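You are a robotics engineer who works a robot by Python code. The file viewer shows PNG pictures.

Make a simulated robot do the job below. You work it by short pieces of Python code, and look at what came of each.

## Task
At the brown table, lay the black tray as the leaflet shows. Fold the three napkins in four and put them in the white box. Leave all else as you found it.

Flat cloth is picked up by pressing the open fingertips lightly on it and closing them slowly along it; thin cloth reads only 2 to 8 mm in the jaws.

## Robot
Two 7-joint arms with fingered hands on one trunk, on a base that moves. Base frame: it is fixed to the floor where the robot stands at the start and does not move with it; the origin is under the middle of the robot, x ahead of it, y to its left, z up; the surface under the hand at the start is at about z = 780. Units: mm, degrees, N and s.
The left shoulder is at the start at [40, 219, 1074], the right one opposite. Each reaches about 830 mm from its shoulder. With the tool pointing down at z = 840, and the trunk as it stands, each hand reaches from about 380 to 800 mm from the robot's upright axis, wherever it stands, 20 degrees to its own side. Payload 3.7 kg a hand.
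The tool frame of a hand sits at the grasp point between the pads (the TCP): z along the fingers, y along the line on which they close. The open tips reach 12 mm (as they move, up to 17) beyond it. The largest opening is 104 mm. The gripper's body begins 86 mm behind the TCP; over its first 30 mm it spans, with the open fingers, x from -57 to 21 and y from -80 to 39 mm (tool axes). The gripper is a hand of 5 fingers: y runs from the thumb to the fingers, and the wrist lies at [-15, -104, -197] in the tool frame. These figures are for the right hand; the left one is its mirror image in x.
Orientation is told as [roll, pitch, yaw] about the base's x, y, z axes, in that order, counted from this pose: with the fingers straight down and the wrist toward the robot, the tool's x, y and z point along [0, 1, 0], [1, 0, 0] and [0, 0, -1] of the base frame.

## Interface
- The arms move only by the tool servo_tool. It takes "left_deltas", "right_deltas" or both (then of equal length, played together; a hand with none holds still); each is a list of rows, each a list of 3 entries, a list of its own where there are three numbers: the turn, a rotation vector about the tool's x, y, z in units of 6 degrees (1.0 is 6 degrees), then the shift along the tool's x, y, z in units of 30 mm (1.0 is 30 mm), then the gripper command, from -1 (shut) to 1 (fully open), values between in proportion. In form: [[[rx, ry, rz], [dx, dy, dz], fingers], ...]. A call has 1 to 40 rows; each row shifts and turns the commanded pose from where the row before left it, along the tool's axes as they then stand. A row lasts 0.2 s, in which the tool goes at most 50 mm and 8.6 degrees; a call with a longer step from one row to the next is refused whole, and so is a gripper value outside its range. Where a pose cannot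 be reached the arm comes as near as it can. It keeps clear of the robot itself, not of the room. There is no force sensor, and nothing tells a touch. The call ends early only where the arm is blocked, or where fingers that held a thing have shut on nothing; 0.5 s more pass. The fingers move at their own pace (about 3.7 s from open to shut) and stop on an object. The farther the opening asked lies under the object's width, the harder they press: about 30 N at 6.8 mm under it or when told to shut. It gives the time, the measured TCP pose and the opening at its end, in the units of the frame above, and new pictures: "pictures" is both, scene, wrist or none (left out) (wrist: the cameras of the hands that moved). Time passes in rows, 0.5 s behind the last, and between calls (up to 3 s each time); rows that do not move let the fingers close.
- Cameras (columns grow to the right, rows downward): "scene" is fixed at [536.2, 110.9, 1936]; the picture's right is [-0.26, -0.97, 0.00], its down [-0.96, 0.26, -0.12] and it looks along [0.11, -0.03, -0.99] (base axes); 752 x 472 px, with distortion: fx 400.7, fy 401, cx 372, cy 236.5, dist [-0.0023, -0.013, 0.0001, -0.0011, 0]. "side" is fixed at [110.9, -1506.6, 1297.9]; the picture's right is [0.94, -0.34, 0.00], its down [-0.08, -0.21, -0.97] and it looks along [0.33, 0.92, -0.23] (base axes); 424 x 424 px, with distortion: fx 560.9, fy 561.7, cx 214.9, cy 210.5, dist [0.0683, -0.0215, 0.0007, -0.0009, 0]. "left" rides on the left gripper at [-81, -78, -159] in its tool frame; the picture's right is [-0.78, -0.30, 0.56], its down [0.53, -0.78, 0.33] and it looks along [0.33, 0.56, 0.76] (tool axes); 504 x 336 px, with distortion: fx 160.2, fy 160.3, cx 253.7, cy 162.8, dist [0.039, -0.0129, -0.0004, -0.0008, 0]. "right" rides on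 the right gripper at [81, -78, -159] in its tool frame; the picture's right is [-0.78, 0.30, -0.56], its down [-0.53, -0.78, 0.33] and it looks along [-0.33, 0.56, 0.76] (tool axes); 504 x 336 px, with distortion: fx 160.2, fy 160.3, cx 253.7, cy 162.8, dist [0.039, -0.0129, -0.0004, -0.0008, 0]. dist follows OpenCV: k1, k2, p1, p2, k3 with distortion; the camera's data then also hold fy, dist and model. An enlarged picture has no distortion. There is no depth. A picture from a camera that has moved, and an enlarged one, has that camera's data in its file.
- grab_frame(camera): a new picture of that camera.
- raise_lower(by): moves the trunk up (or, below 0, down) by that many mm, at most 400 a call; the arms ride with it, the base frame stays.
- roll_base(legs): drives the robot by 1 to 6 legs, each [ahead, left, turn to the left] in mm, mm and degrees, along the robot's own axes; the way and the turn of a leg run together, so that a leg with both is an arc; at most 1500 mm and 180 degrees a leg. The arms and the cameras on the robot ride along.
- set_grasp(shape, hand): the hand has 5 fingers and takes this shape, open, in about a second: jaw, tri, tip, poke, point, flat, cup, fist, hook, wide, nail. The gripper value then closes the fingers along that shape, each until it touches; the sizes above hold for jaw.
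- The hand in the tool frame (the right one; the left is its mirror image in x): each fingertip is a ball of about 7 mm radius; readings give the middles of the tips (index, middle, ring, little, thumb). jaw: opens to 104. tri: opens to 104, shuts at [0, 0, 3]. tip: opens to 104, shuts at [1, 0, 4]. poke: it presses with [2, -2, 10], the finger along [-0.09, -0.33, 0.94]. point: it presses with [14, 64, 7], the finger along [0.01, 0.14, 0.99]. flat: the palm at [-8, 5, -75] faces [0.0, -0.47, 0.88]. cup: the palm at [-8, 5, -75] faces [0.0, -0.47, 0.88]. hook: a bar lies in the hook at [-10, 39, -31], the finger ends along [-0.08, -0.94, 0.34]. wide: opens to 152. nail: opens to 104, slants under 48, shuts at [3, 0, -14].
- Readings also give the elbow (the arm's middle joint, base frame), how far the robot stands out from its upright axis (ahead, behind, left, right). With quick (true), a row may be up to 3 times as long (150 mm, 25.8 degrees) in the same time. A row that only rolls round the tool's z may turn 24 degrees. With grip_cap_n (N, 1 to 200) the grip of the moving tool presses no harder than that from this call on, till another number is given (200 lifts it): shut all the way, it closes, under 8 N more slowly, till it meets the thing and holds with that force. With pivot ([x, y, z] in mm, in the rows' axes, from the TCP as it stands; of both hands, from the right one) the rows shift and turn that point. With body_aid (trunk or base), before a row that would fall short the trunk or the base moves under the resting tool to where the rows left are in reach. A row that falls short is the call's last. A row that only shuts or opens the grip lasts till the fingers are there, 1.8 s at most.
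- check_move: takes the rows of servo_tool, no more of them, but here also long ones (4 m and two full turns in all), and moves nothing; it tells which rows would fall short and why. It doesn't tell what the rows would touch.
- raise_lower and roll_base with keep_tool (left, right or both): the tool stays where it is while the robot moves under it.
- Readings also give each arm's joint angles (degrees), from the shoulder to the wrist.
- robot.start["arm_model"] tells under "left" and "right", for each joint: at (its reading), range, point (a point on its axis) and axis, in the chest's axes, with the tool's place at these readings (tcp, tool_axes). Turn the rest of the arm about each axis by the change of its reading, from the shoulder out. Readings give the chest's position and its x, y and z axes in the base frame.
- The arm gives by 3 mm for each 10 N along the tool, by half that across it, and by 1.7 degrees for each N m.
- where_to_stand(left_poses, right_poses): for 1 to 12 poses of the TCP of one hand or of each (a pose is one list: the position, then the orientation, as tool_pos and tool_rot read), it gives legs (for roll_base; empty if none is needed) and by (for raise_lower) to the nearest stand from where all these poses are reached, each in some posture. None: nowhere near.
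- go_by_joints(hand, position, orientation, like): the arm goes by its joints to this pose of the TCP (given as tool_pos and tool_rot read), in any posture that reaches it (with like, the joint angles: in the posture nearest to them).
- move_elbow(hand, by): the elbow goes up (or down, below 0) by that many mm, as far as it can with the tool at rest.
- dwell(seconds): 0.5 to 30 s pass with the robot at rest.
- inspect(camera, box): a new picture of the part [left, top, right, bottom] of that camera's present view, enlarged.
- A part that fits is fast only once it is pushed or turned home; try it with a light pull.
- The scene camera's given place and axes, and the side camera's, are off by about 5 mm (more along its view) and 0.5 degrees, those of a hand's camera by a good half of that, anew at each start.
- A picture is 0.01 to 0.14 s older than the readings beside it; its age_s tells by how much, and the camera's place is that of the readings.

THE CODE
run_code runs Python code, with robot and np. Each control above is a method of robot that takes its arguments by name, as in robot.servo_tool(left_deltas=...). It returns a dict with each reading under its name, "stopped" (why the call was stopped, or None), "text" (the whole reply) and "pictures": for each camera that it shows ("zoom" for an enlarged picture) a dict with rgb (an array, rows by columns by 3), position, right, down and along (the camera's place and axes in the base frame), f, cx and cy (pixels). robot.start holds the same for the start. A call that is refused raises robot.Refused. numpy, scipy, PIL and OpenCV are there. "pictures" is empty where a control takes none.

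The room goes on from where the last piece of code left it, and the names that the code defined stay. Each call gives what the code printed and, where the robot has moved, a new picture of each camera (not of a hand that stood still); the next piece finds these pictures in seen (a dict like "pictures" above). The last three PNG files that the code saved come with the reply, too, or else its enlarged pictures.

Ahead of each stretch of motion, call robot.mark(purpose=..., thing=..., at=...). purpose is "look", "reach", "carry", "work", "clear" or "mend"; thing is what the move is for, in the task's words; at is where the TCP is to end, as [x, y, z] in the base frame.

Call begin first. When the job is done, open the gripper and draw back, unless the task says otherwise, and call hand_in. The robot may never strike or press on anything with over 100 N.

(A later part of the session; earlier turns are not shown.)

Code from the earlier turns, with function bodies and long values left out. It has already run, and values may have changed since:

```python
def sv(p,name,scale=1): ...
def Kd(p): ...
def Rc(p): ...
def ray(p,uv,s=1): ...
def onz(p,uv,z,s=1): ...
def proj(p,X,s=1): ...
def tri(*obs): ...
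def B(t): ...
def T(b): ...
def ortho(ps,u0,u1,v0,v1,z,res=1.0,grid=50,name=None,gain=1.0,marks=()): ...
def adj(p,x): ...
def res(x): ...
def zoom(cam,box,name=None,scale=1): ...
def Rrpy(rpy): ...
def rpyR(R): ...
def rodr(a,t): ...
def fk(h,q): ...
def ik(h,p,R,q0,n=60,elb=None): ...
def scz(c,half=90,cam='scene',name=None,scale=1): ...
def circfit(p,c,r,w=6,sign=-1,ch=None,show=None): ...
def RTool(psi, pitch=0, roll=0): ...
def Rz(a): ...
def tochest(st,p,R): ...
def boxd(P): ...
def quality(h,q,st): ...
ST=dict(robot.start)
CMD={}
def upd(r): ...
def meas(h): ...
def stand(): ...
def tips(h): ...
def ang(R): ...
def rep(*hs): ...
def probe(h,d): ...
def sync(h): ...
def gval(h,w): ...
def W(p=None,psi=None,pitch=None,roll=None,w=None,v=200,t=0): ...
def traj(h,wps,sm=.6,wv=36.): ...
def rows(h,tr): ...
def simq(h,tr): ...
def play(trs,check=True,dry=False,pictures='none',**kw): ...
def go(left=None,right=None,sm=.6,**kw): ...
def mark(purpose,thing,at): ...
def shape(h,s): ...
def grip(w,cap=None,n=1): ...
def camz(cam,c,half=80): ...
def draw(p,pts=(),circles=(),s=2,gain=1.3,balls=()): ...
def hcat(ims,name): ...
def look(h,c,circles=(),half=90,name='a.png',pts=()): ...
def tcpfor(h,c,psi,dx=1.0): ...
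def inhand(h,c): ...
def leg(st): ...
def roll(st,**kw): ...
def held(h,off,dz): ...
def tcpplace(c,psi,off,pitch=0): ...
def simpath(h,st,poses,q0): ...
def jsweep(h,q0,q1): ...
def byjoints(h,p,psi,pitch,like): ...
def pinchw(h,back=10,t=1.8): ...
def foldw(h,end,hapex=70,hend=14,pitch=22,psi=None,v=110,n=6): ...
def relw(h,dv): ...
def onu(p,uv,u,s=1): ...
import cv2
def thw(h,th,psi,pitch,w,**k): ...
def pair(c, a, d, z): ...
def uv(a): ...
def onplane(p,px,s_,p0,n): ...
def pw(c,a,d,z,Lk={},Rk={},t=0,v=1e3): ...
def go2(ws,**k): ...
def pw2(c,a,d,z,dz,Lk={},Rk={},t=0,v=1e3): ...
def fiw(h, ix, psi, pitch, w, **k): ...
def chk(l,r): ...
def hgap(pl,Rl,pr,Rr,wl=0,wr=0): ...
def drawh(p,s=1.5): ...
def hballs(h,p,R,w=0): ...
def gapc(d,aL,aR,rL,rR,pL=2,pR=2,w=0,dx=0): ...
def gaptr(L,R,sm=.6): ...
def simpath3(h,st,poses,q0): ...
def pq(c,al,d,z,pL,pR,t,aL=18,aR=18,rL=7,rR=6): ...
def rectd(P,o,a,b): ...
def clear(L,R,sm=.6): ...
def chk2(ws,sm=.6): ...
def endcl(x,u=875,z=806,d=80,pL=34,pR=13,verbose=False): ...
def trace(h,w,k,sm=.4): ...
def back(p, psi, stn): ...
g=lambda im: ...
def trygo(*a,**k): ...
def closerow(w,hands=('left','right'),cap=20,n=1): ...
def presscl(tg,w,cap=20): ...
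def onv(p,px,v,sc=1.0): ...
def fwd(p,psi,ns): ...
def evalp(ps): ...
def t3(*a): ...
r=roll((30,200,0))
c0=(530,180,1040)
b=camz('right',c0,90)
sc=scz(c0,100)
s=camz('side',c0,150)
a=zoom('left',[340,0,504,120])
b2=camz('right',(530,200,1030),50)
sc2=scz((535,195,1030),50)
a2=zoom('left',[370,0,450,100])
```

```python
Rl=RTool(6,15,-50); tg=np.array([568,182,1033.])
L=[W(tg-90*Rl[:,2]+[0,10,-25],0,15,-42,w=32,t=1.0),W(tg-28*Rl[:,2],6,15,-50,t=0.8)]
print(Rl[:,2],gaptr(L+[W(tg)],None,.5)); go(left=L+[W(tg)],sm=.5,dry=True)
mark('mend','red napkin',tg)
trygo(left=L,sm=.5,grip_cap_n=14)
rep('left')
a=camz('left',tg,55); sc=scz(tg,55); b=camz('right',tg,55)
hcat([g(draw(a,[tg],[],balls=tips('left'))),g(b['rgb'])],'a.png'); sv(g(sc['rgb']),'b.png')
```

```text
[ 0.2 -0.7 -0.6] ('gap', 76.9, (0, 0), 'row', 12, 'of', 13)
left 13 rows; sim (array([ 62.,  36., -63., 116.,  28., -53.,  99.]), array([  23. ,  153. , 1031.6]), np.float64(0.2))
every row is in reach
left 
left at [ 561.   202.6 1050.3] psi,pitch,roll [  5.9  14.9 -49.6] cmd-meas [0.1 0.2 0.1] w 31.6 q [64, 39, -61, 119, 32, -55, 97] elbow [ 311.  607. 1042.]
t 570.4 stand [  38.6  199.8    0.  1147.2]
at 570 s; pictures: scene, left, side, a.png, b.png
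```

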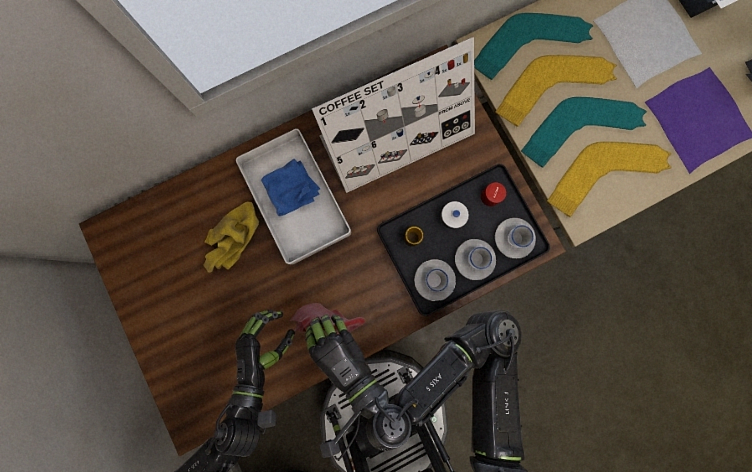

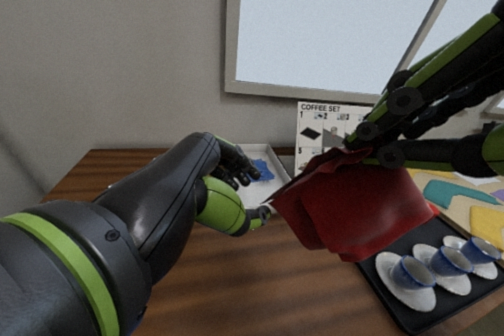

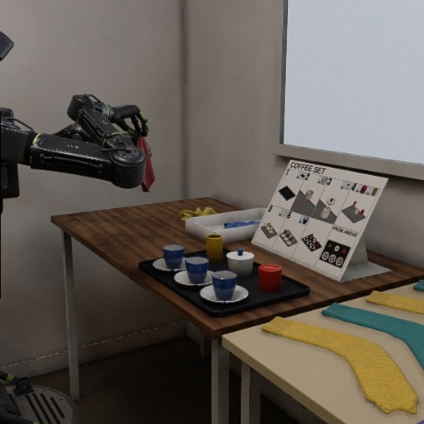

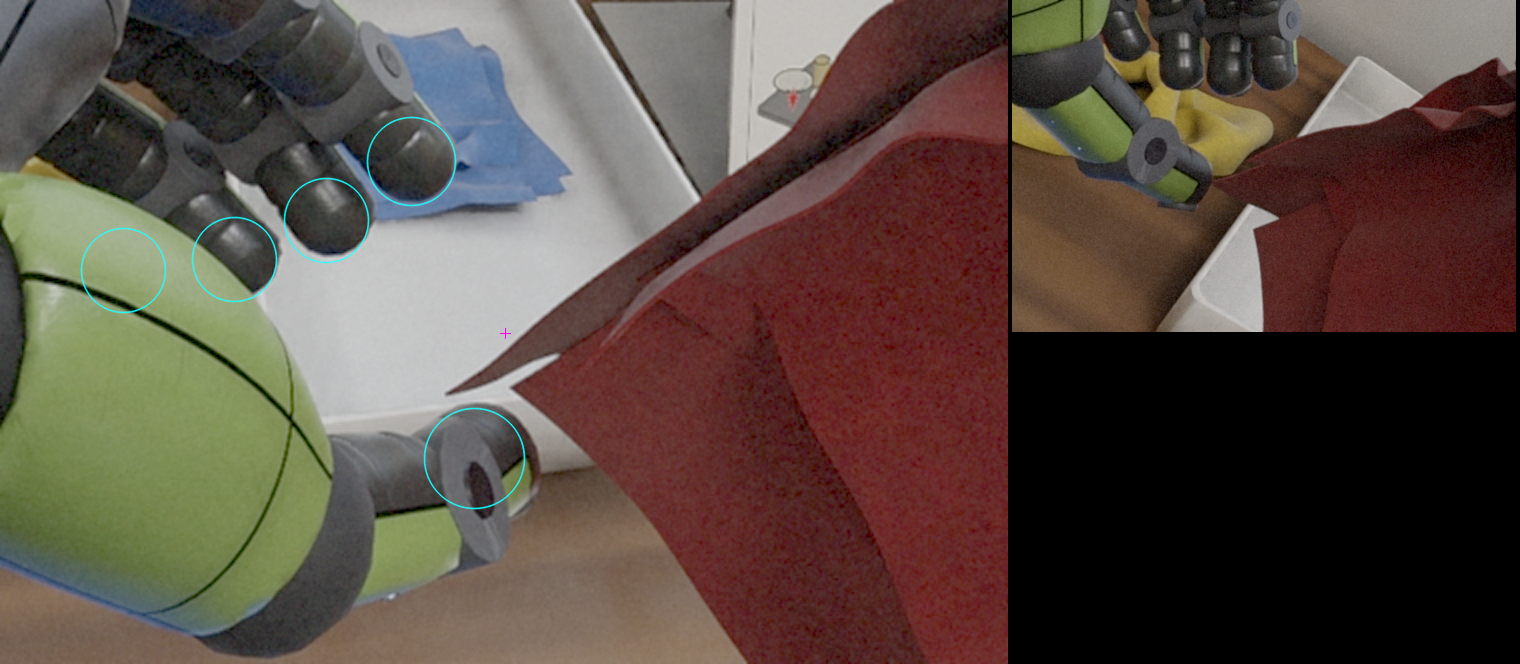

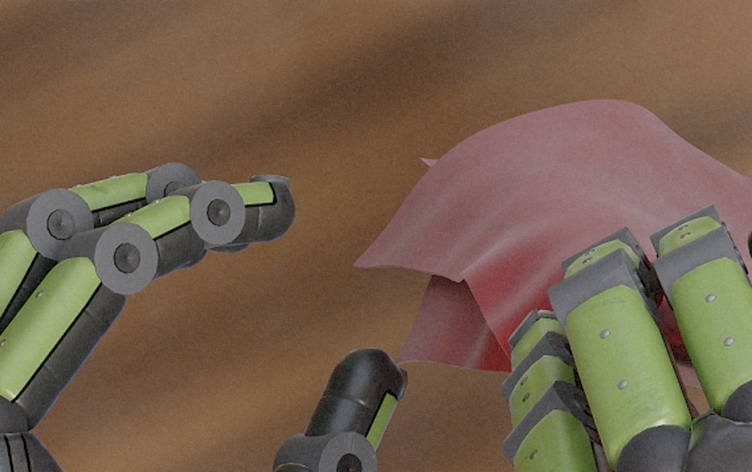

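```python
tip,_=t3((a,(446,394),2),(sc,(353,266),1)); print(tip,_)
tip2,_=t3((a,(446,394),2),(b,(1212-1012,183),1)); print(tip2,_)
p,R=meas('left'); print('tip in tool',R.T@(tip-p),R.T@(tip2-p))
tg=tip+np.array([3,-15,5.])-Rl@np.array([-1,0,3.])
print(tg)
trygo(left=[W(tg,t=0.7)],sm=.3)
a0=camz('left',tg,45)
closerow(0,hands=('left',),cap=14)
rep('left'); print(ST['left_fingertips'])
a=camz('left',tg,45); sc=scz(tg,55); b=camz('right',tg,55)
hcat([g(a0['rgb']),g(a['rgb']),g(b['rgb'])],'a.png'); sv(g(sc['rgb']),'b.png')
```

```text
[ 564.2  191.8 1024. ] [0.1, 0.1]
[ 565.8  191.1 1020.3] [1.1, 1.1]
tip in tool [12.6 -4.8 25.3] [15.  -4.2 28.5]
[ 566.6  179.7 1030.1]
left at [ 566.7  180.  1030.5] psi,pitch,roll [  5.9  14.9 -49.6] cmd-meas [-0.1 -0.3 -0.4] w 0.0 q [61, 35, -62, 117, 27, -55, 98] elbow [ 319.  587. 1027.]
t 573.2 stand [  38.6  199.8    0.  1147.2]
[[-6.1, 3.1, 4.3], [10.7, 3.3, 5.3], [26.8, 1.8, 1.4], [41.4, 2.1, -12.0], [0.6, -7.9, 5.1]]
at 574 s; pictures: scene, left, side, a.png, b.png
```

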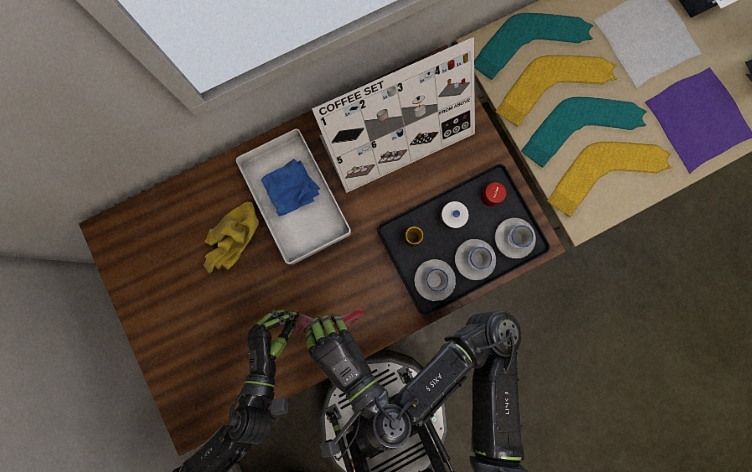

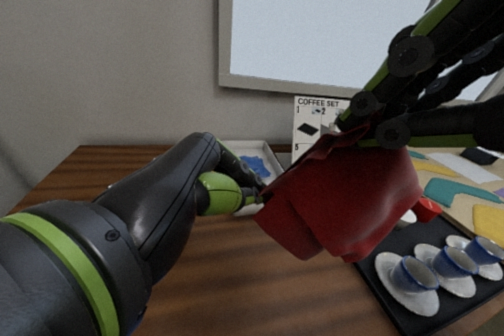

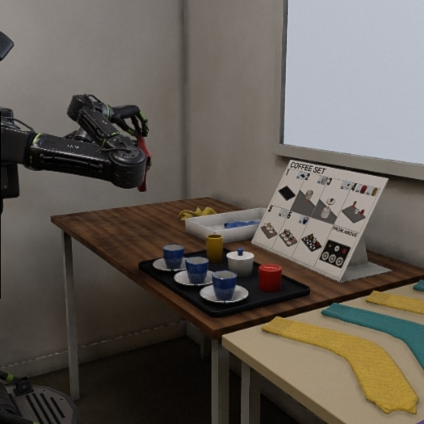

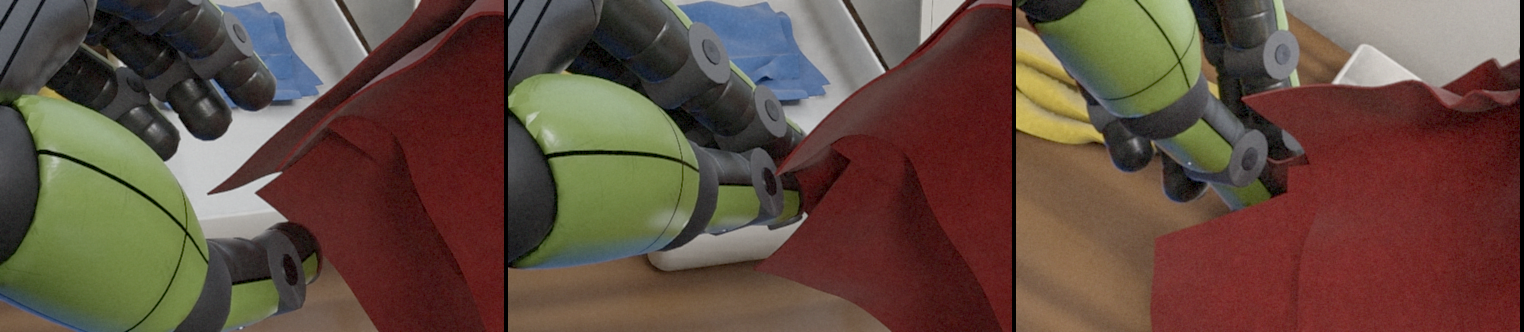

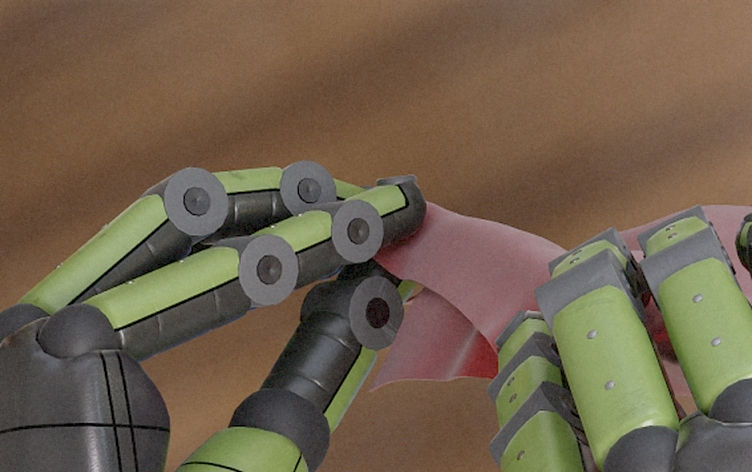

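```python
L=[W(t=0.7),W((560,215,1085),2,22,-30,t=0.8),W((550,240,1155),-8,34,0,t=1.0)]
R=[W((524,122,1130),w=26,t=0.7),W((510,60,1090),8,32,12,w=32,t=0.8),W((520,70,950),2,12,45,t=1.3)]
print(gaptr(L,R)); go(left=L,right=R,dry=True)
```

```text
('gap', 75.4, (0, 0), 'row', 0, 'of', 17)
left 17 rows; sim (array([ 94.,  31., -71., 122.,  34., -92.,  74.]), array([  21.8,  149.9, 1025.8]), np.float64(0.2))
right 17 rows; sim (array([ 38.,  61., -46., 120.,  55., -34.,  65.]), array([   6.2,  157.1, 1023.8]), np.float64(0.2))
every row is in reach
left
at 576 s; pictures: scene, side
```

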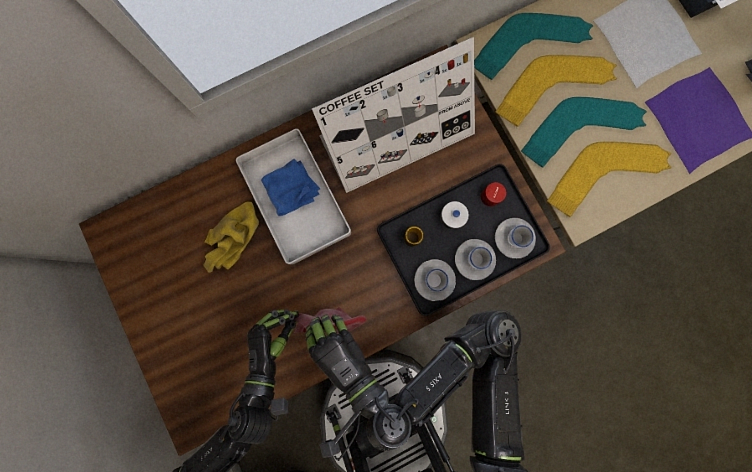

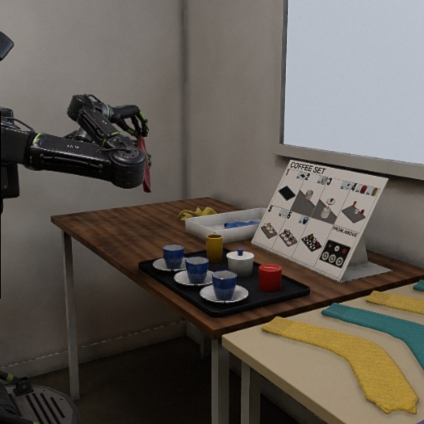

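```python
R=[W((528,120,1128),w=26,t=0.7),W((535,70,1075),8,30,12,w=32,t=0.8),W((535,85,955),2,12,45,t=1.3)]
mark('mend','red napkin',(550,240,1155))
trygo(left=L,right=R)
rep('left','right')
c0=(555,240,960)
s=camz('side',c0,220); b=camz('right',c0,220); a=camz('left',c0,200); sc=scz((555,240,900),130)
sv(cv2.resize(g(s['rgb']),None,fx=1.7,fy=1.7),'a.png'); hcat([g(a['rgb']),g(b['rgb'])],'b.png'); sv(g(sc['rgb']),'c.png')
```

```text
left at [ 550.2  240.3 1154.7] psi,pitch,roll [-8.  34.  -0.1] cmd-meas [-0.2 -0.3  0.3] w 0.0 q [95, 30, -71, 122, 34, -92, 74] elbow [ 358.  565. 1178.]
right at [535.2  84.  954.9] psi,pitch,roll [ 2.  12.1 45.1] cmd-meas [-0.2  1.   0.1] w 31.3 q [40, 57, -46, 118, 54, -37, 64] elbow [ 206. -277. 1015.]
t 580.3 stand [  38.6  199.8    0.  1147.4]
at 581 s; pictures: scene, right, left, side, a.png, b.png, c.png
```

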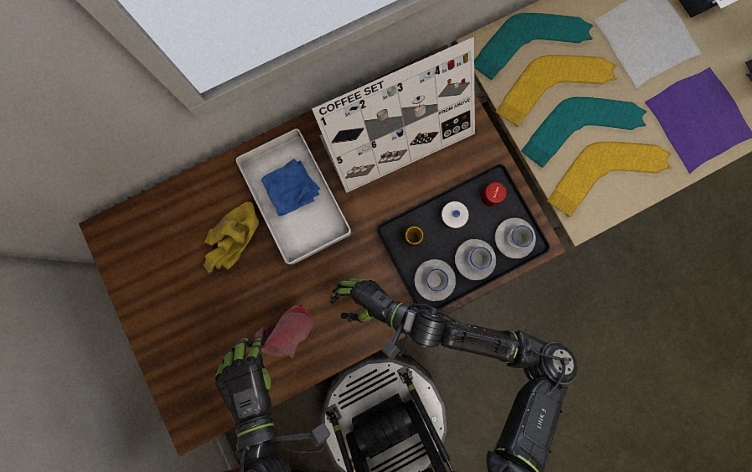

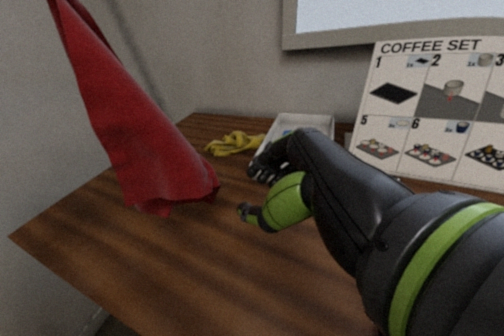

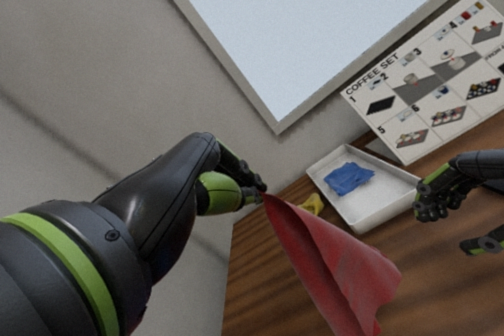

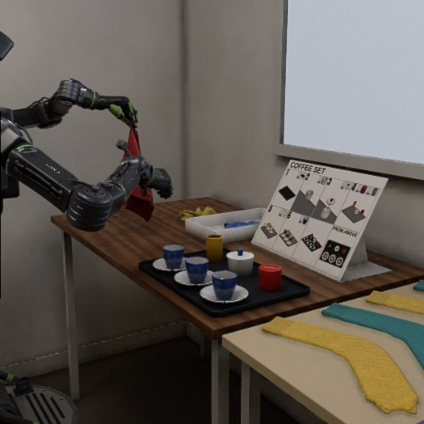

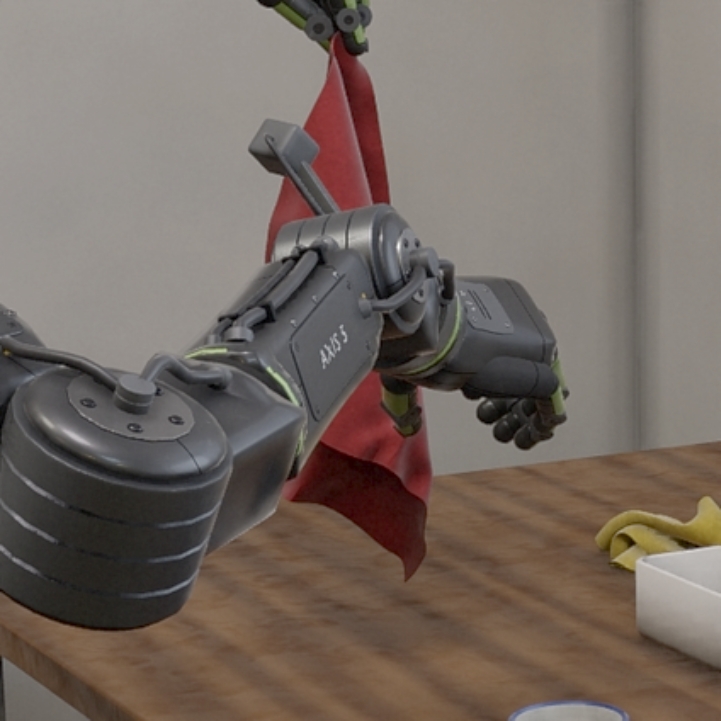

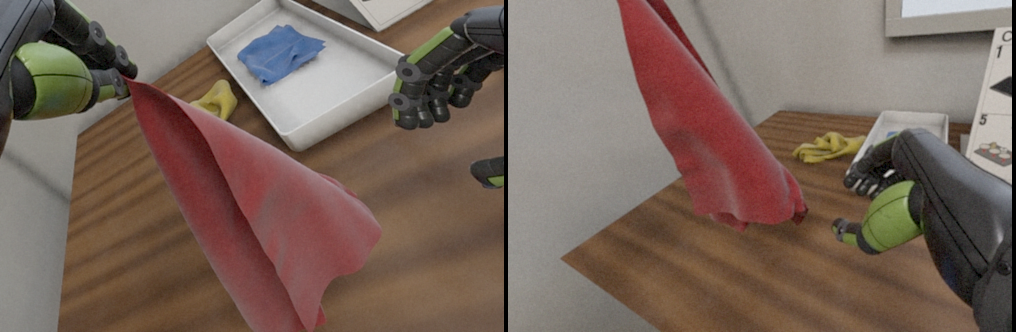

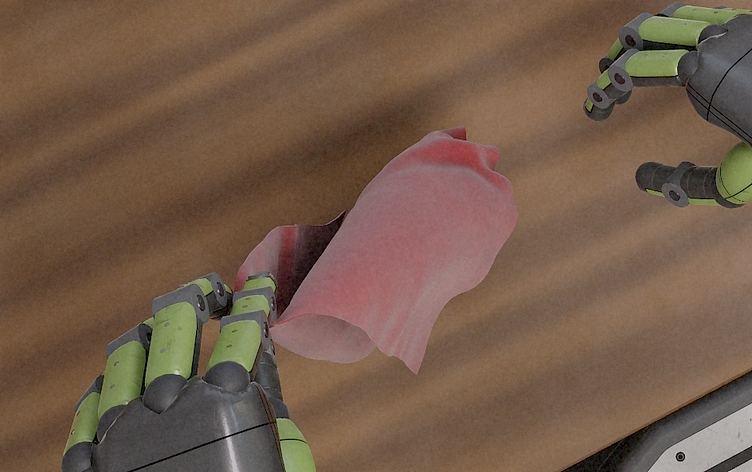

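```python
c1=(520,230,900)
b=camz('right',c1,110); sc=scz((530,230,930),90); a=zoom('left',[300,230,430,336])
sv(cv2.resize(g(b['rgb']),None,fx=2,fy=2,interpolation=cv2.INTER_CUBIC),'a.png'); sv(cv2.resize(g(a['rgb']),None,fx=2,fy=2,interpolation=cv2.INTER_CUBIC),'b.png'); sv(cv2.resize(g(sc['rgb']),None,fx=1.4,fy=1.4,interpolation=cv2.INTER_CUBIC),'c.png')
```

```text
at 585 s; pictures: a.png, b.png, c.png
```

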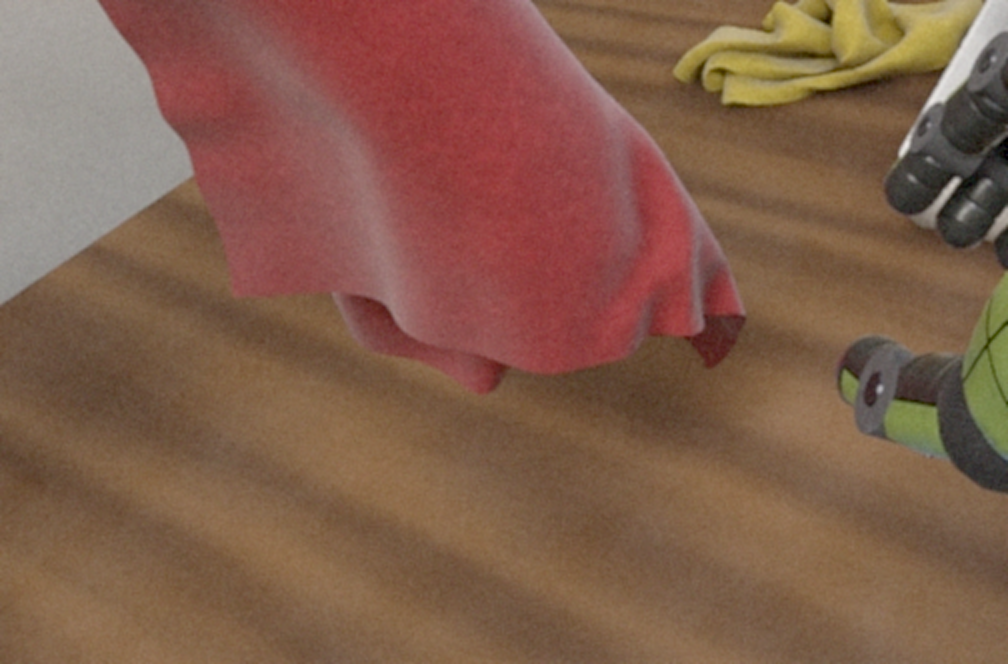

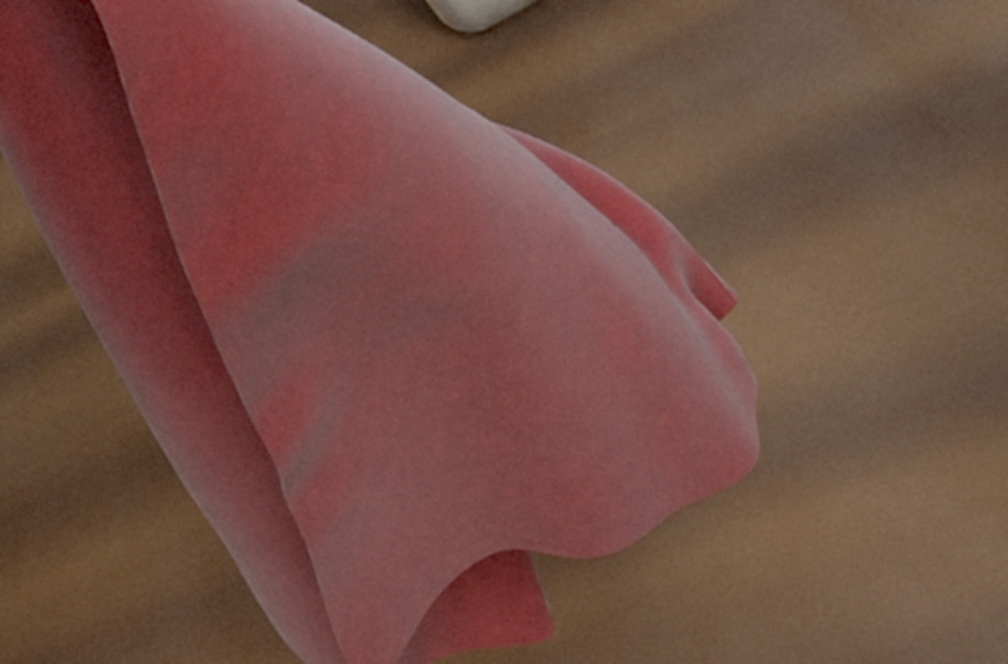

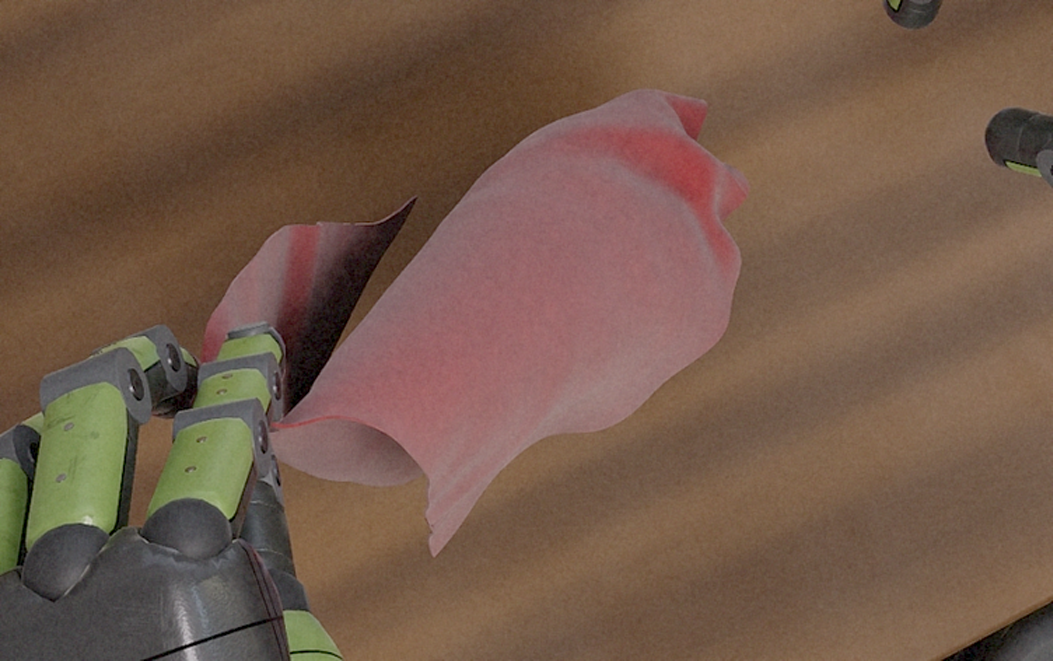

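```python
N,e=t3((b,(233,296),2),(sc,(435,557),1.4)); print('N',N,e)
P1,e=t3((b,(385,302),2),(sc,(545,436),1.4)); print('lower edge',P1,e)
P1b,e=t3((a,(510,549),2),(sc,(550,434),1.4)); print('lower edge',P1b,e)
P2,e=t3((b,(160,112),2),(sc,(428,480),1.4)); print('upper edge',P2,e)
P3,e=t3((a,(282,478),2),(sc,(428,490),1.4)); print('upper edge',P3,e)
Bt,e=t3((b,(710,366),2),(sc,(700,130),1.4)); print('bottom',Bt,e)
n=np.cross(P1-N,P2-N); n/=np.linalg.norm(n); print('normal',np.round(n*100), np.linalg.norm(N-meas('left')[0]))
```

```text
N [487.8 275.1 941.9] [0.4, 0.4]
lower edge [502.5 236.8 935. ] [0.1, 0.1]
lower edge [502.2 233.4 935.3] [1.8, 1.8]
upper edge [ 503.7  253.4 1003.6] [6.3, 6.3]
upper edge [506.5 258.1 983.1] [0.4, 0.4]
bottom [554.7 179.3 856.6] [3.5, 3.5]
normal [-92. -37.  11.] 224.48039137218728
at 585 s; pictures: none, as the robot has not moved
```

```python
ns=(100,280,5,1147)
pl_,psl=fwd(CMD['left'][0],-8,ns); pr_,psr=fwd(CMD['right'][0],2,ns); print(pl_,psl,pr_,psr)
d0=N-meas('left')[0]
for rot,cL in ((0,(600,290)),(20,(600,290)),(35,(600,290)),(35,(600,340))):
    Lp=np.r_[cL,1155]; Nn=Lp+Rz(rot+5)@d0; ps=22+5+rot
    print('rot',rot,'N',Nn,'psi',ps)
    for o in simpath3('left',ns,[(*pl_,psl,34,0),(*Lp,psl+rot,34,0),(630,400,1100,-45,20,0),(655,480,1050,-88,0,0)],ST['left_joint angles'])[1:]: print('  L',o)
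    for o in simpath3('right',ns,[(*pr_,psr,12,45),(Nn[0]-70,Nn[1]-60,1000,ps,15,-10),(*Nn,ps,15,-40),(450,400,1000,75,5,-15),(425,480,1045,88,0,0)],ST['right_joint angles'])[1:]: print('  R',o)
```

```text
[ 606.   364.7 1155. ] -3.0 [604.5 208.9 955. ] 7.0
rot 0 N [534.8 319.3 942.2] psi 27
  L ([97, 17, -74, 116, 32, -98, 79], [17, 128], [418, 600, 1190], 0.2)
  L ([88, 45, -68, 101, 86, -54, 8], [43, 171], [338, 731, 1147], 0.3)
  L ([91, 28, -69, 54, 112, -92, -63], [23, 146], [395, 657, 1161], 0.1)
  R ([76, 25, -72, 141, 39, -112, 71], [3, 126], [455, -29, 1084], 17.6)
  R ([94, 1, -108, 115, 35, -112, 81], [3, 107], [472, 104, 1164], 2.9)
  R ([101, 18, -92, 124, 60, -61, 43], [20, 111], [466, 11, 1204], 0.1)
  R ([101, 5, -84, 99, 94, -59, 14], [28, 110], [468, 85, 1211], 0.0)
rot 20 N [528.7 295.2 942.2] psi 47
  L ([108, 6, -85, 106, 39, -112, 97], [3, 106], [418, 540, 1249], 0.0)
  L ([97, 47, -81, 101, 91, -46, 8], [43, 173], [329, 736, 1181], 0.2)
  L ([95, 29, -78, 54, 119, -89, -64], [26, 147], [392, 661, 1177], 0.1)
  R ([105, 49, -97, 141, 56, -63, 59], [3, 128], [394, -143, 1201], 31.9)
  R ([137, -19, -144, 131, 37, -67, 123], [3, 40], [359, 196, 1354], 26.9)
  R ([149, -4, -134, 124, 30, -14, 109], [13, 48], [328, 114, 1411], 0.0)
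  R ([152, -15, -136, 98, 33, 26, 113], [8, 17], [304, 172, 1408], 0.0)
rot 35 N [529.8 276.6 942.2] psi 62
  L ([122, -3, -100, 95, 58, -112, 112], [3, 78], [391, 485, 1313], 0.1)
  L ([113, 47, -102, 101, 101, -35, 6], [43, 171], [315, 734, 1235], 0.3)
  L ([101, 30, -91, 54, 129, -84, -67], [31, 147], [387, 663, 1201], 0.2)
  R ([74, 61, -67, 141, 67, -57, 23], [3, 117], [345, -191, 1108], 18.3)
  R ([124, 8, -143, 137, 11, -71, 100], [4, 103], [429, 54, 1313], 19.3)
  R ([144, 0, -130, 124, 45, -18, 90], [17, 63], [351, 93, 1398], 0.1)
  R ([156, -20, -141, 99, 48, 30, 102], [3, 1], [278, 194, 1411], 0.0)
rot 35 N [529.8 326.6 942.2] psi 62
  L ([122, 6, -100, 103, 56, -112, 112], [3, 94], [390, 535, 1312], 0.2)
  L ([112, 47, -101, 101, 101, -35, 6], [43, 171], [316, 735, 1233], 0.3)
  L ([100, 30, -90, 54, 129, -85, -67], [30, 147], [387, 663, 1200], 0.1)
  R ([76, 48, -69, 141, 56, -66, 35], [3, 112], [397, -140, 1098], 10.3)
  R ([82, 24, -100, 131, 11, -85, 49], [13, 139], [461, -20, 1101], 8.0)
  R ([91, 17, -83, 124, 58, -70, 37], [20, 111], [472, 14, 1155], 0.0)
  R ([93, 3, -76, 99, 87, -68, 14], [26, 110], [473, 93, 1171], 0.0)
at 585 s; pictures: none, as the robot has not moved
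```

```python
st=stand()
def summ(o): return (min(x[1][0] for x in o),min(x[1][1] for x in o),max(x[3] for x in o))
res=[]
L0=(*CMD['left'][0],-8,34,0); R0=(*CMD['right'][0],2,12,45)
# natural face: right psi = -158+rot, roll +
for rot,pL in ((60,20),(80,10),(-140,0),(-160,0),(-180,0),(-160,-15),(-180,-15),(-140,10)):
  for Lp in ((600,240,1120),(600,330,1120),(470,300,1120),(420,260,1120),(500,380,1120)):
    ol=simpath3('left',st,[L0,(*Lp,-8+rot,pL,0)],ST['left_joint angles'])
    if summ(ol)[2]>1 or summ(ol)[0]<6: continue
    Nn=np.array(Lp)+Rz(rot)@d0; ps=(-158+rot+180)%360-180
    orr=simpath3('right',st,[R0,(*Nn,ps,0,55)],ST['right_joint angles'])
    print('nat',rot,pL,Lp,summ(ol),ol[-1][0],'| N',Nn.round(),ps,summ(orr),orr[-1][0])
for rot in (0,15):
  for Lp in ((640,200,1120),(660,260,1120),(620,150,1120)):
    ol=simpath3('left',st,[L0,(*Lp,-8+rot,34,0)],ST['left_joint angles'])
    Nn=np.array(Lp)+Rz(rot)@d0
    for rl in (-25,-45):
        orr=simpath3('right',st,[R0,(*Nn,22+rot,20,rl)],ST['right_joint angles'])
        print('opp',rot,Lp,summ(ol),'| N',Nn.round(),rl,summ(orr),orr[-1][0],orr[-1][2])
```

```text
opp 0 (640, 200, 1120) (22, 137, 0.0) | N [578. 235. 907.] -25 (24, 108, 0.1) [64, 9, -81, 99, 4, -91, 55] [364, -51, 1013]
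opp 0 (640, 200, 1120) (22, 137, 0.0) | N [578. 235. 907.] -45 (12, 93, 0.2) [68, -1, -92, 88, -2, -103, 52] [371, 6, 1029]
opp 0 (660, 260, 1120) (22, 150, 0.0) | N [598. 295. 907.] -25 (21, 91, 0.2) [67, -2, -83, 84, 5, -87, 56] [369, 11, 1026]
opp 0 (660, 260, 1120) (22, 150, 0.0) | N [598. 295. 907.] -45 (10, 78, 0.3) [70, -13, -92, 70, 0, -97, 53] [363, 70, 1042]
opp 0 (620, 150, 1120) (22, 125, 0.0) | N [558. 185. 907.] -25 (22, 122, 0.1) [62, 18, -80, 110, 3, -93, 54] [350, -100, 1004]
opp 0 (620, 150, 1120) (22, 125, 0.0) | N [558. 185. 907.] -45 (8, 107, 0.2) [66, 8, -91, 101, -4, -107, 51] [367, -45, 1019]
opp 15 (640, 200, 1120) (21, 124, 0.0) | N [571. 218. 907.] -25 (26, 126, 0.0) [62, 20, -78, 108, 7, -76, 45] [348, -111, 1007]
opp 15 (640, 200, 1120) (21, 124, 0.0) | N [571. 218. 907.] -45 (24, 112, 0.1) [65, 11, -90, 103, -6, -91, 45] [364, -63, 1016]
opp 15 (660, 260, 1120) (22, 138, 0.0) | N [591. 278. 907.] -25 (26, 109, 0.1) [65, 9, -81, 95, 8, -75, 46] [365, -51, 1017]
opp 15 (660, 260, 1120) (22, 138, 0.0) | N [591. 278. 907.] -45 (23, 96, 0.3) [68, 0, -91, 89, -3, -88, 47] [371, -2, 1029]
opp 15 (620, 150, 1120) (17, 111, 0.0) | N [551. 168. 907.] -25 (26, 142, 0.0) [58, 29, -76, 117, 7, -76, 43] [324, -159, 1002]
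opp 15 (620, 150, 1120) (17, 111, 0.0) | N [551. 168. 907.] -45 (22, 127, 0.1) [62, 20, -88, 114, -8, -93, 43] [347, -113, 1007]
at 585 s; pictures: none, as the robot has not moved
```

```python
L=[W((640,205,1135),7,34,0,t=1.4)]
R=[W((505,140,965),18,16,5,w=24,t=1.2),W((512,228,975),36,20,-36,t=1.3)]
print(gaptr(L,R)); go(left=L,right=R,dry=True)
mark('mend','red napkin',(571,220,922))
trygo(left=L,right=R,grip_cap_n=14)
rep('left','right')
c1=(572,222,925)
b=camz('right',c1,70); sc=scz(c1,80); s=camz('side',c1,90)
sv(g(draw(b,[],[],balls=tips('right'))),'a.png'); hcat([g(sc['rgb']),g(s['rgb'])],'b.png')
a=zoom('left',[300,230,430,336]); sv(g(a['rgb']),'c.png')
```

```text
('gap', 62.7, (78, 78), 'row', 10, 'of', 16)
left 16 rows; sim (array([ 94.,  14., -78.,  96.,  24., -94.,  79.]), array([  21.1,  124.7, 1176.9]), np.float64(0.3))
right 16 rows; sim (array([  73.,   12.,  -85.,  118.,    8., -102.,   49.]), array([  13. ,  118.6, 1012. ]), np.float64(0.1))
every row is in reach
left 
left at [ 639.9  205.4 1135.1] psi,pitch,roll [ 6.7 33.9  0.1] cmd-meas [ 0.1 -0.4 -0.1] w 0.0 q [95, 14, -78, 96, 25, -94, 78] elbow [ 388.  479. 1178.]
right at [512.4 228.8 974.8] psi,pitch,roll [ 35.8  19.9 -35.8] cmd-meas [-0.4 -0.8  0.2] w 23.2 q [73, 12, -85, 119, 8, -102, 48] elbow [ 378.  -63. 1058.]
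t 591.8 stand [  38.6  199.8    0.  1147.4]
at 593 s; pictures: scene, right, left, side, a.png, b.png, c.png
```

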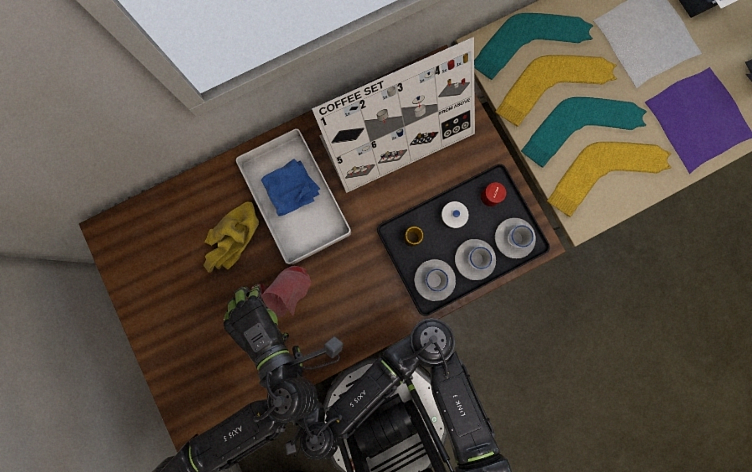

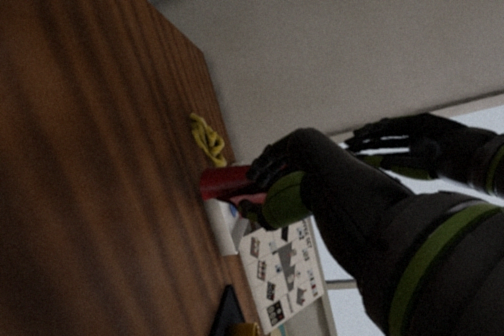

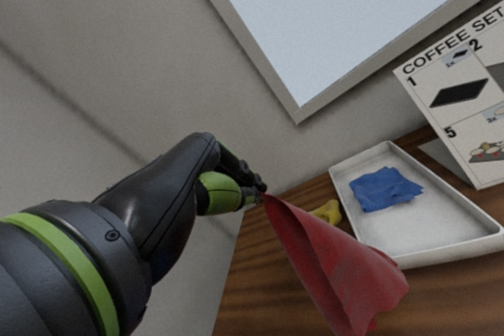

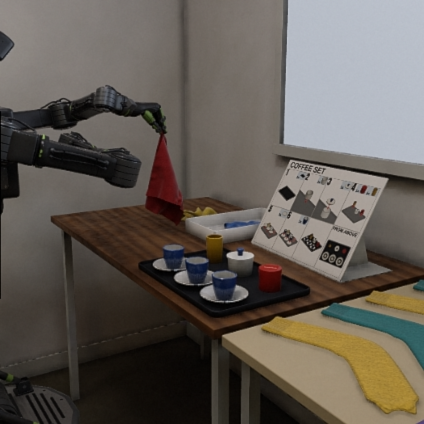

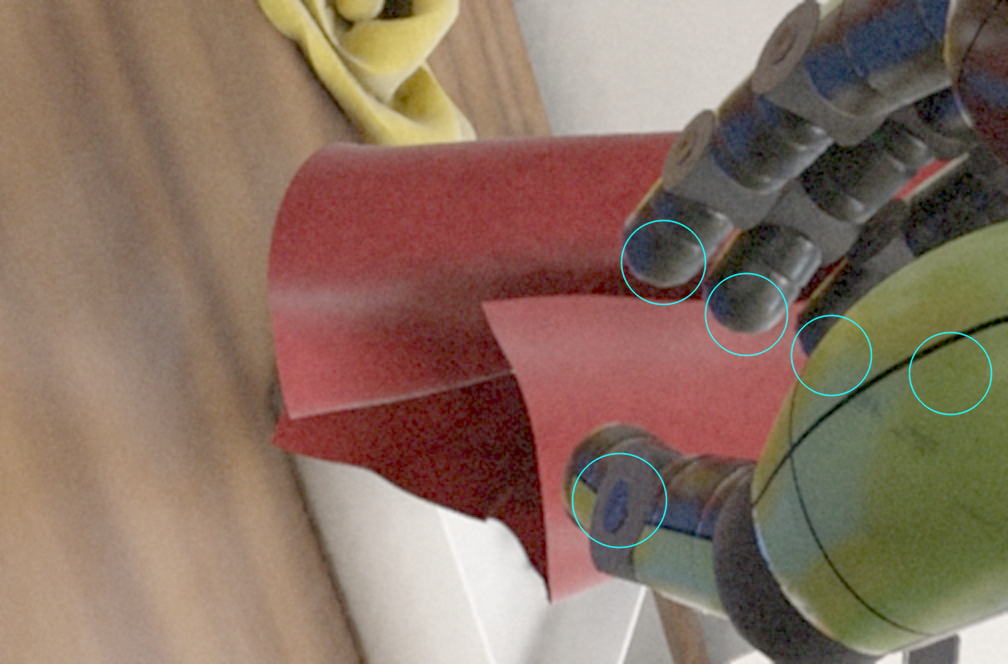

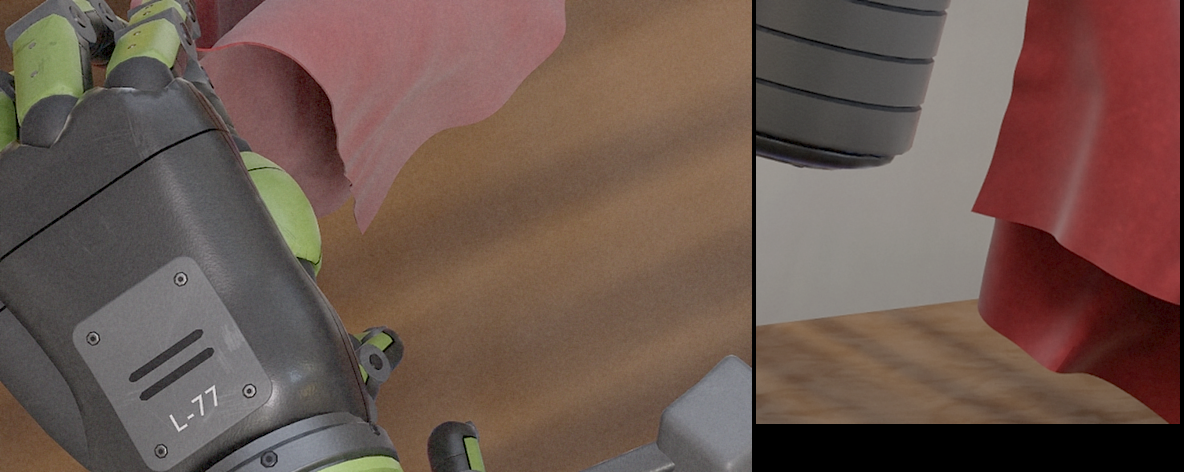

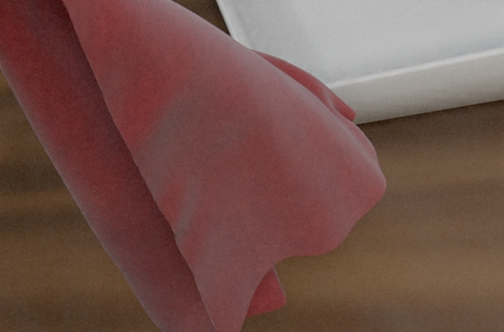

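```python
N,e=t3((b,(483,302),2),(sc,(362,235),1),(s,(972-756,211),1)); print(N,e)
N2,e=t3((b,(483,302),2),(sc,(362,235),1)); print(N2,e)
N3,e=t3((b,(483,302),2),(s,(972-756,211),1)); print(N3,e)
P1,e=t3((sc,(437,133),1),(s,(1055-756,236),1),(a,(272,264),1)); print('lower',P1,e)
P2,e=t3((sc,(350,185),1),(a,(176,240),1)); print('upper',P2,e)
n=np.cross(P1-N2,P2-N2); n/=np.linalg.norm(n); print('normal',np.round(n*100))
p,R_=meas('right'); print('axes',np.round(R_*100).T)
for x in (N2,P1,P2): print(R_.T@(x-p))
```

```text
[575.3 227.6 922.7] [1.5, 1.3, 1.6]
[574.8 227.8 921.5] [0.9, 0.9]
[576.3 228.5 922.5] [1.3, 1.3]
lower [594.8 183.2 919.2] [6.5, 0.9, 7.0]
upper [592.7 208.9 953.4] [7.5, 7.5]
normal [-88. -41.  25.]
axes [[-31.  77. -55.]
 [ 76.  55.  34.]
 [ 57. -31. -76.]]
[ 9.  28.9 76.3]
[-30.5  18.8 103.3]
[-28.7  43.   68. ]
at 593 s; pictures: none, as the robot has not moved
```

```python
N=np.array([575.2,227.8,922]); nn=np.array([.88,.41,-.25]); nn/=np.linalg.norm(nn)
e1=(P1-N)/np.linalg.norm(P1-N); e2=(P2-N)/np.linalg.norm(P2-N); bis=(e1+e2)/np.linalg.norm(e1+e2)
for ps,pi,rl in ((34,8,-36),(34,4,-32),(38,8,-40),(30,10,-36)):
    Rr=RTool(ps,pi,rl); tg=N+17*bis-Rr@[-2,0,3]
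    tp=np.array([[6,24,4],[-11,24,4],[-28,24,0],[-43,24,-12],[0,-25,3]])
    print(ps,pi,rl,tg,((tg+tp@Rr.T)-N)@nn)
    R=[W(tg+[-26,38,14],ps,pi,rl,w=34,t=0.8),W(tg,t=0.8)]
    print(gaptr(None,R,.4),simq('right',traj('right',R,.4)))
```

```text
34 8 -36 [581.2 217.2 930.1] [ 23.   21.3  18.   11.7 -22.7]
('gap', 68.0, (78, 78), 'row', 8, 'of', 10) (array([ 73.,  10., -83.,  98.,  18., -90.,  39.]), array([  13.4,  107.7, 1057.4]), np.float64(0.2))
34 4 -32 [581.3 217.2 930.4] [ 23.   22.4  20.3  15.6 -23.5]
('gap', 50.0, (78, 78), 'row', 7, 'of', 10) (array([ 73.,  10., -80.,  96.,  24., -90.,  36.]), array([  13.5,  108.4, 1057.5]), np.float64(0.2))
38 8 -40 [581.  217.1 929.9] [ 22.5  21.2  18.2  11.9 -22.5]
('gap', 76.3, (78, 78), 'row', 8, 'of', 10) (array([ 74.,  11., -86., 100.,  16., -89.,  37.]), array([  13.4,  108.8, 1057.7]), np.float64(0.3))
30 10 -36 [581.3 217.3 930.1] [ 23.4  20.5  16.    8.7 -22.4]
('gap', 74.9, (78, 78), 'row', 9, 'of', 10) (array([ 72.,   9., -84.,  97.,  15., -93.,  42.]), array([  13.1,  104.9, 1054.8]), np.float64(0.2))
at 593 s; pictures: none, as the robot has not moved
```

```python
Rr=RTool(35,7,-36); tg=N+17*bis-Rr@[-2,0,3]
R=[W(tg+[-26,36,14],35,7,-36,w=34,t=0.8),W(tg,t=0.8)]
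trygo(right=R,sm=.4)
rep('right')
b=camz('right',tg,45); sc=scz(tg,55); s=camz('side',tg,60)
sv(g(draw(b,[],[],balls=tips('right'))),'a.png'); hcat([g(sc['rgb']),g(s['rgb'])],'b.png')
```

```text
right at [581.3 217.8 930.2] psi,pitch,roll [ 35.1   6.9 -35.9] cmd-meas [-0.2 -0.6 -0.1] w 31.6 q [73, 11, -83, 99, 19, -90, 38] elbow [ 380.  -59. 1061.]
t 598.9 stand [  38.6  199.8    0.  1147.8]
at 599 s; pictures: scene, right, side, a.png, b.png
```

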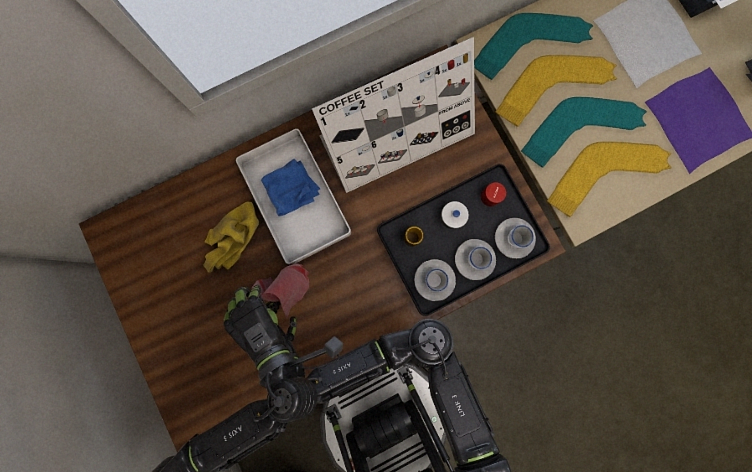

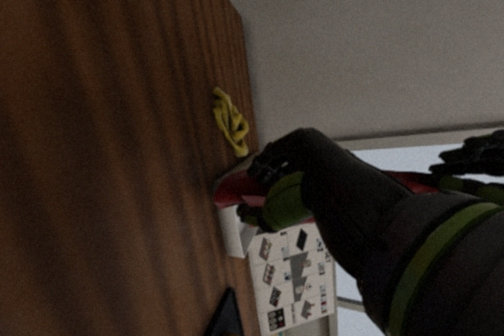

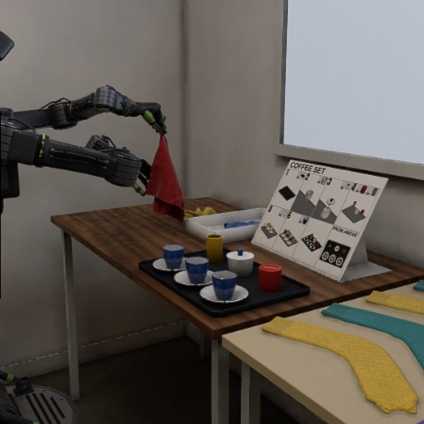

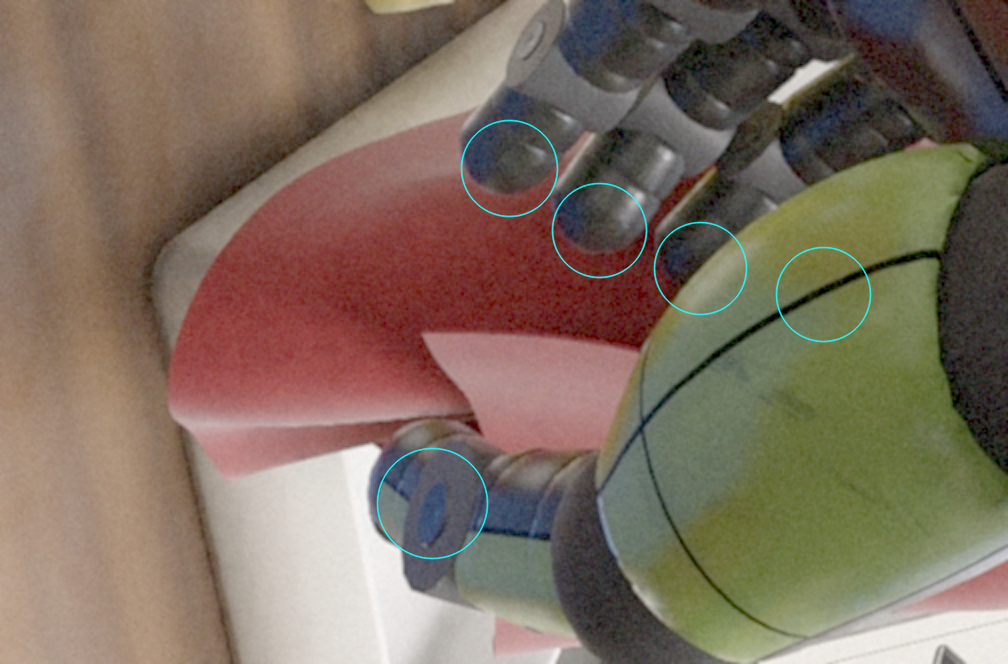

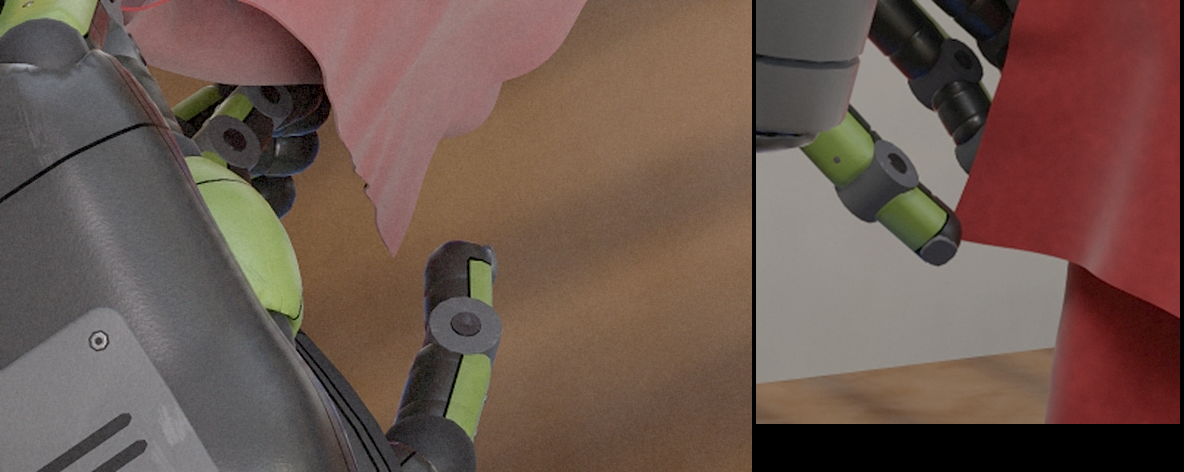

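```python
N,e=t3((b,(422,332),2),(sc,(395,258),1)); print(N,e)
p,R_=meas('right'); print('tip in tool',R_.T@(N-p))
Nb,e=t3((b,(422,332),2),(s,(950-756,240),1)); print(Nb,e,R_.T@(Nb-p))
Lw,e=t3((sc,(440,138),1),(s,(1068-756,261),1)); print(Lw,e,R_.T@(Lw-p))
th,e=t3((sc,(460,272),1),(s,(937-756,240),1)); print('thumb',th,e,R_.T@(th-p),ST['right_fingertips'])
```

```text
[575.3 218.6 920.4] [1.2, 1.2]
tip in tool [ 8.8 -5.6  5. ]
[576.1 219.8 921.4] [0.7, 0.7] [ 8.7 -4.2  4. ]
[597.8 195.  918.1] [3.1, 3.1] [-15.7  -1.1  26.2]
thumb [564.9 204.1 926. ] [0.3, 0.3] [ -0.5 -21.7   2.3] [[5.6, 24.3, 4.2], [-11.6, 23.6, 3.9], [-28.0, 25.3, 0.0], [-42.5, 26.1, -11.6], [-0.1, -24.5, 3.3]]
at 599 s; pictures: none, as the robot has not moved
```

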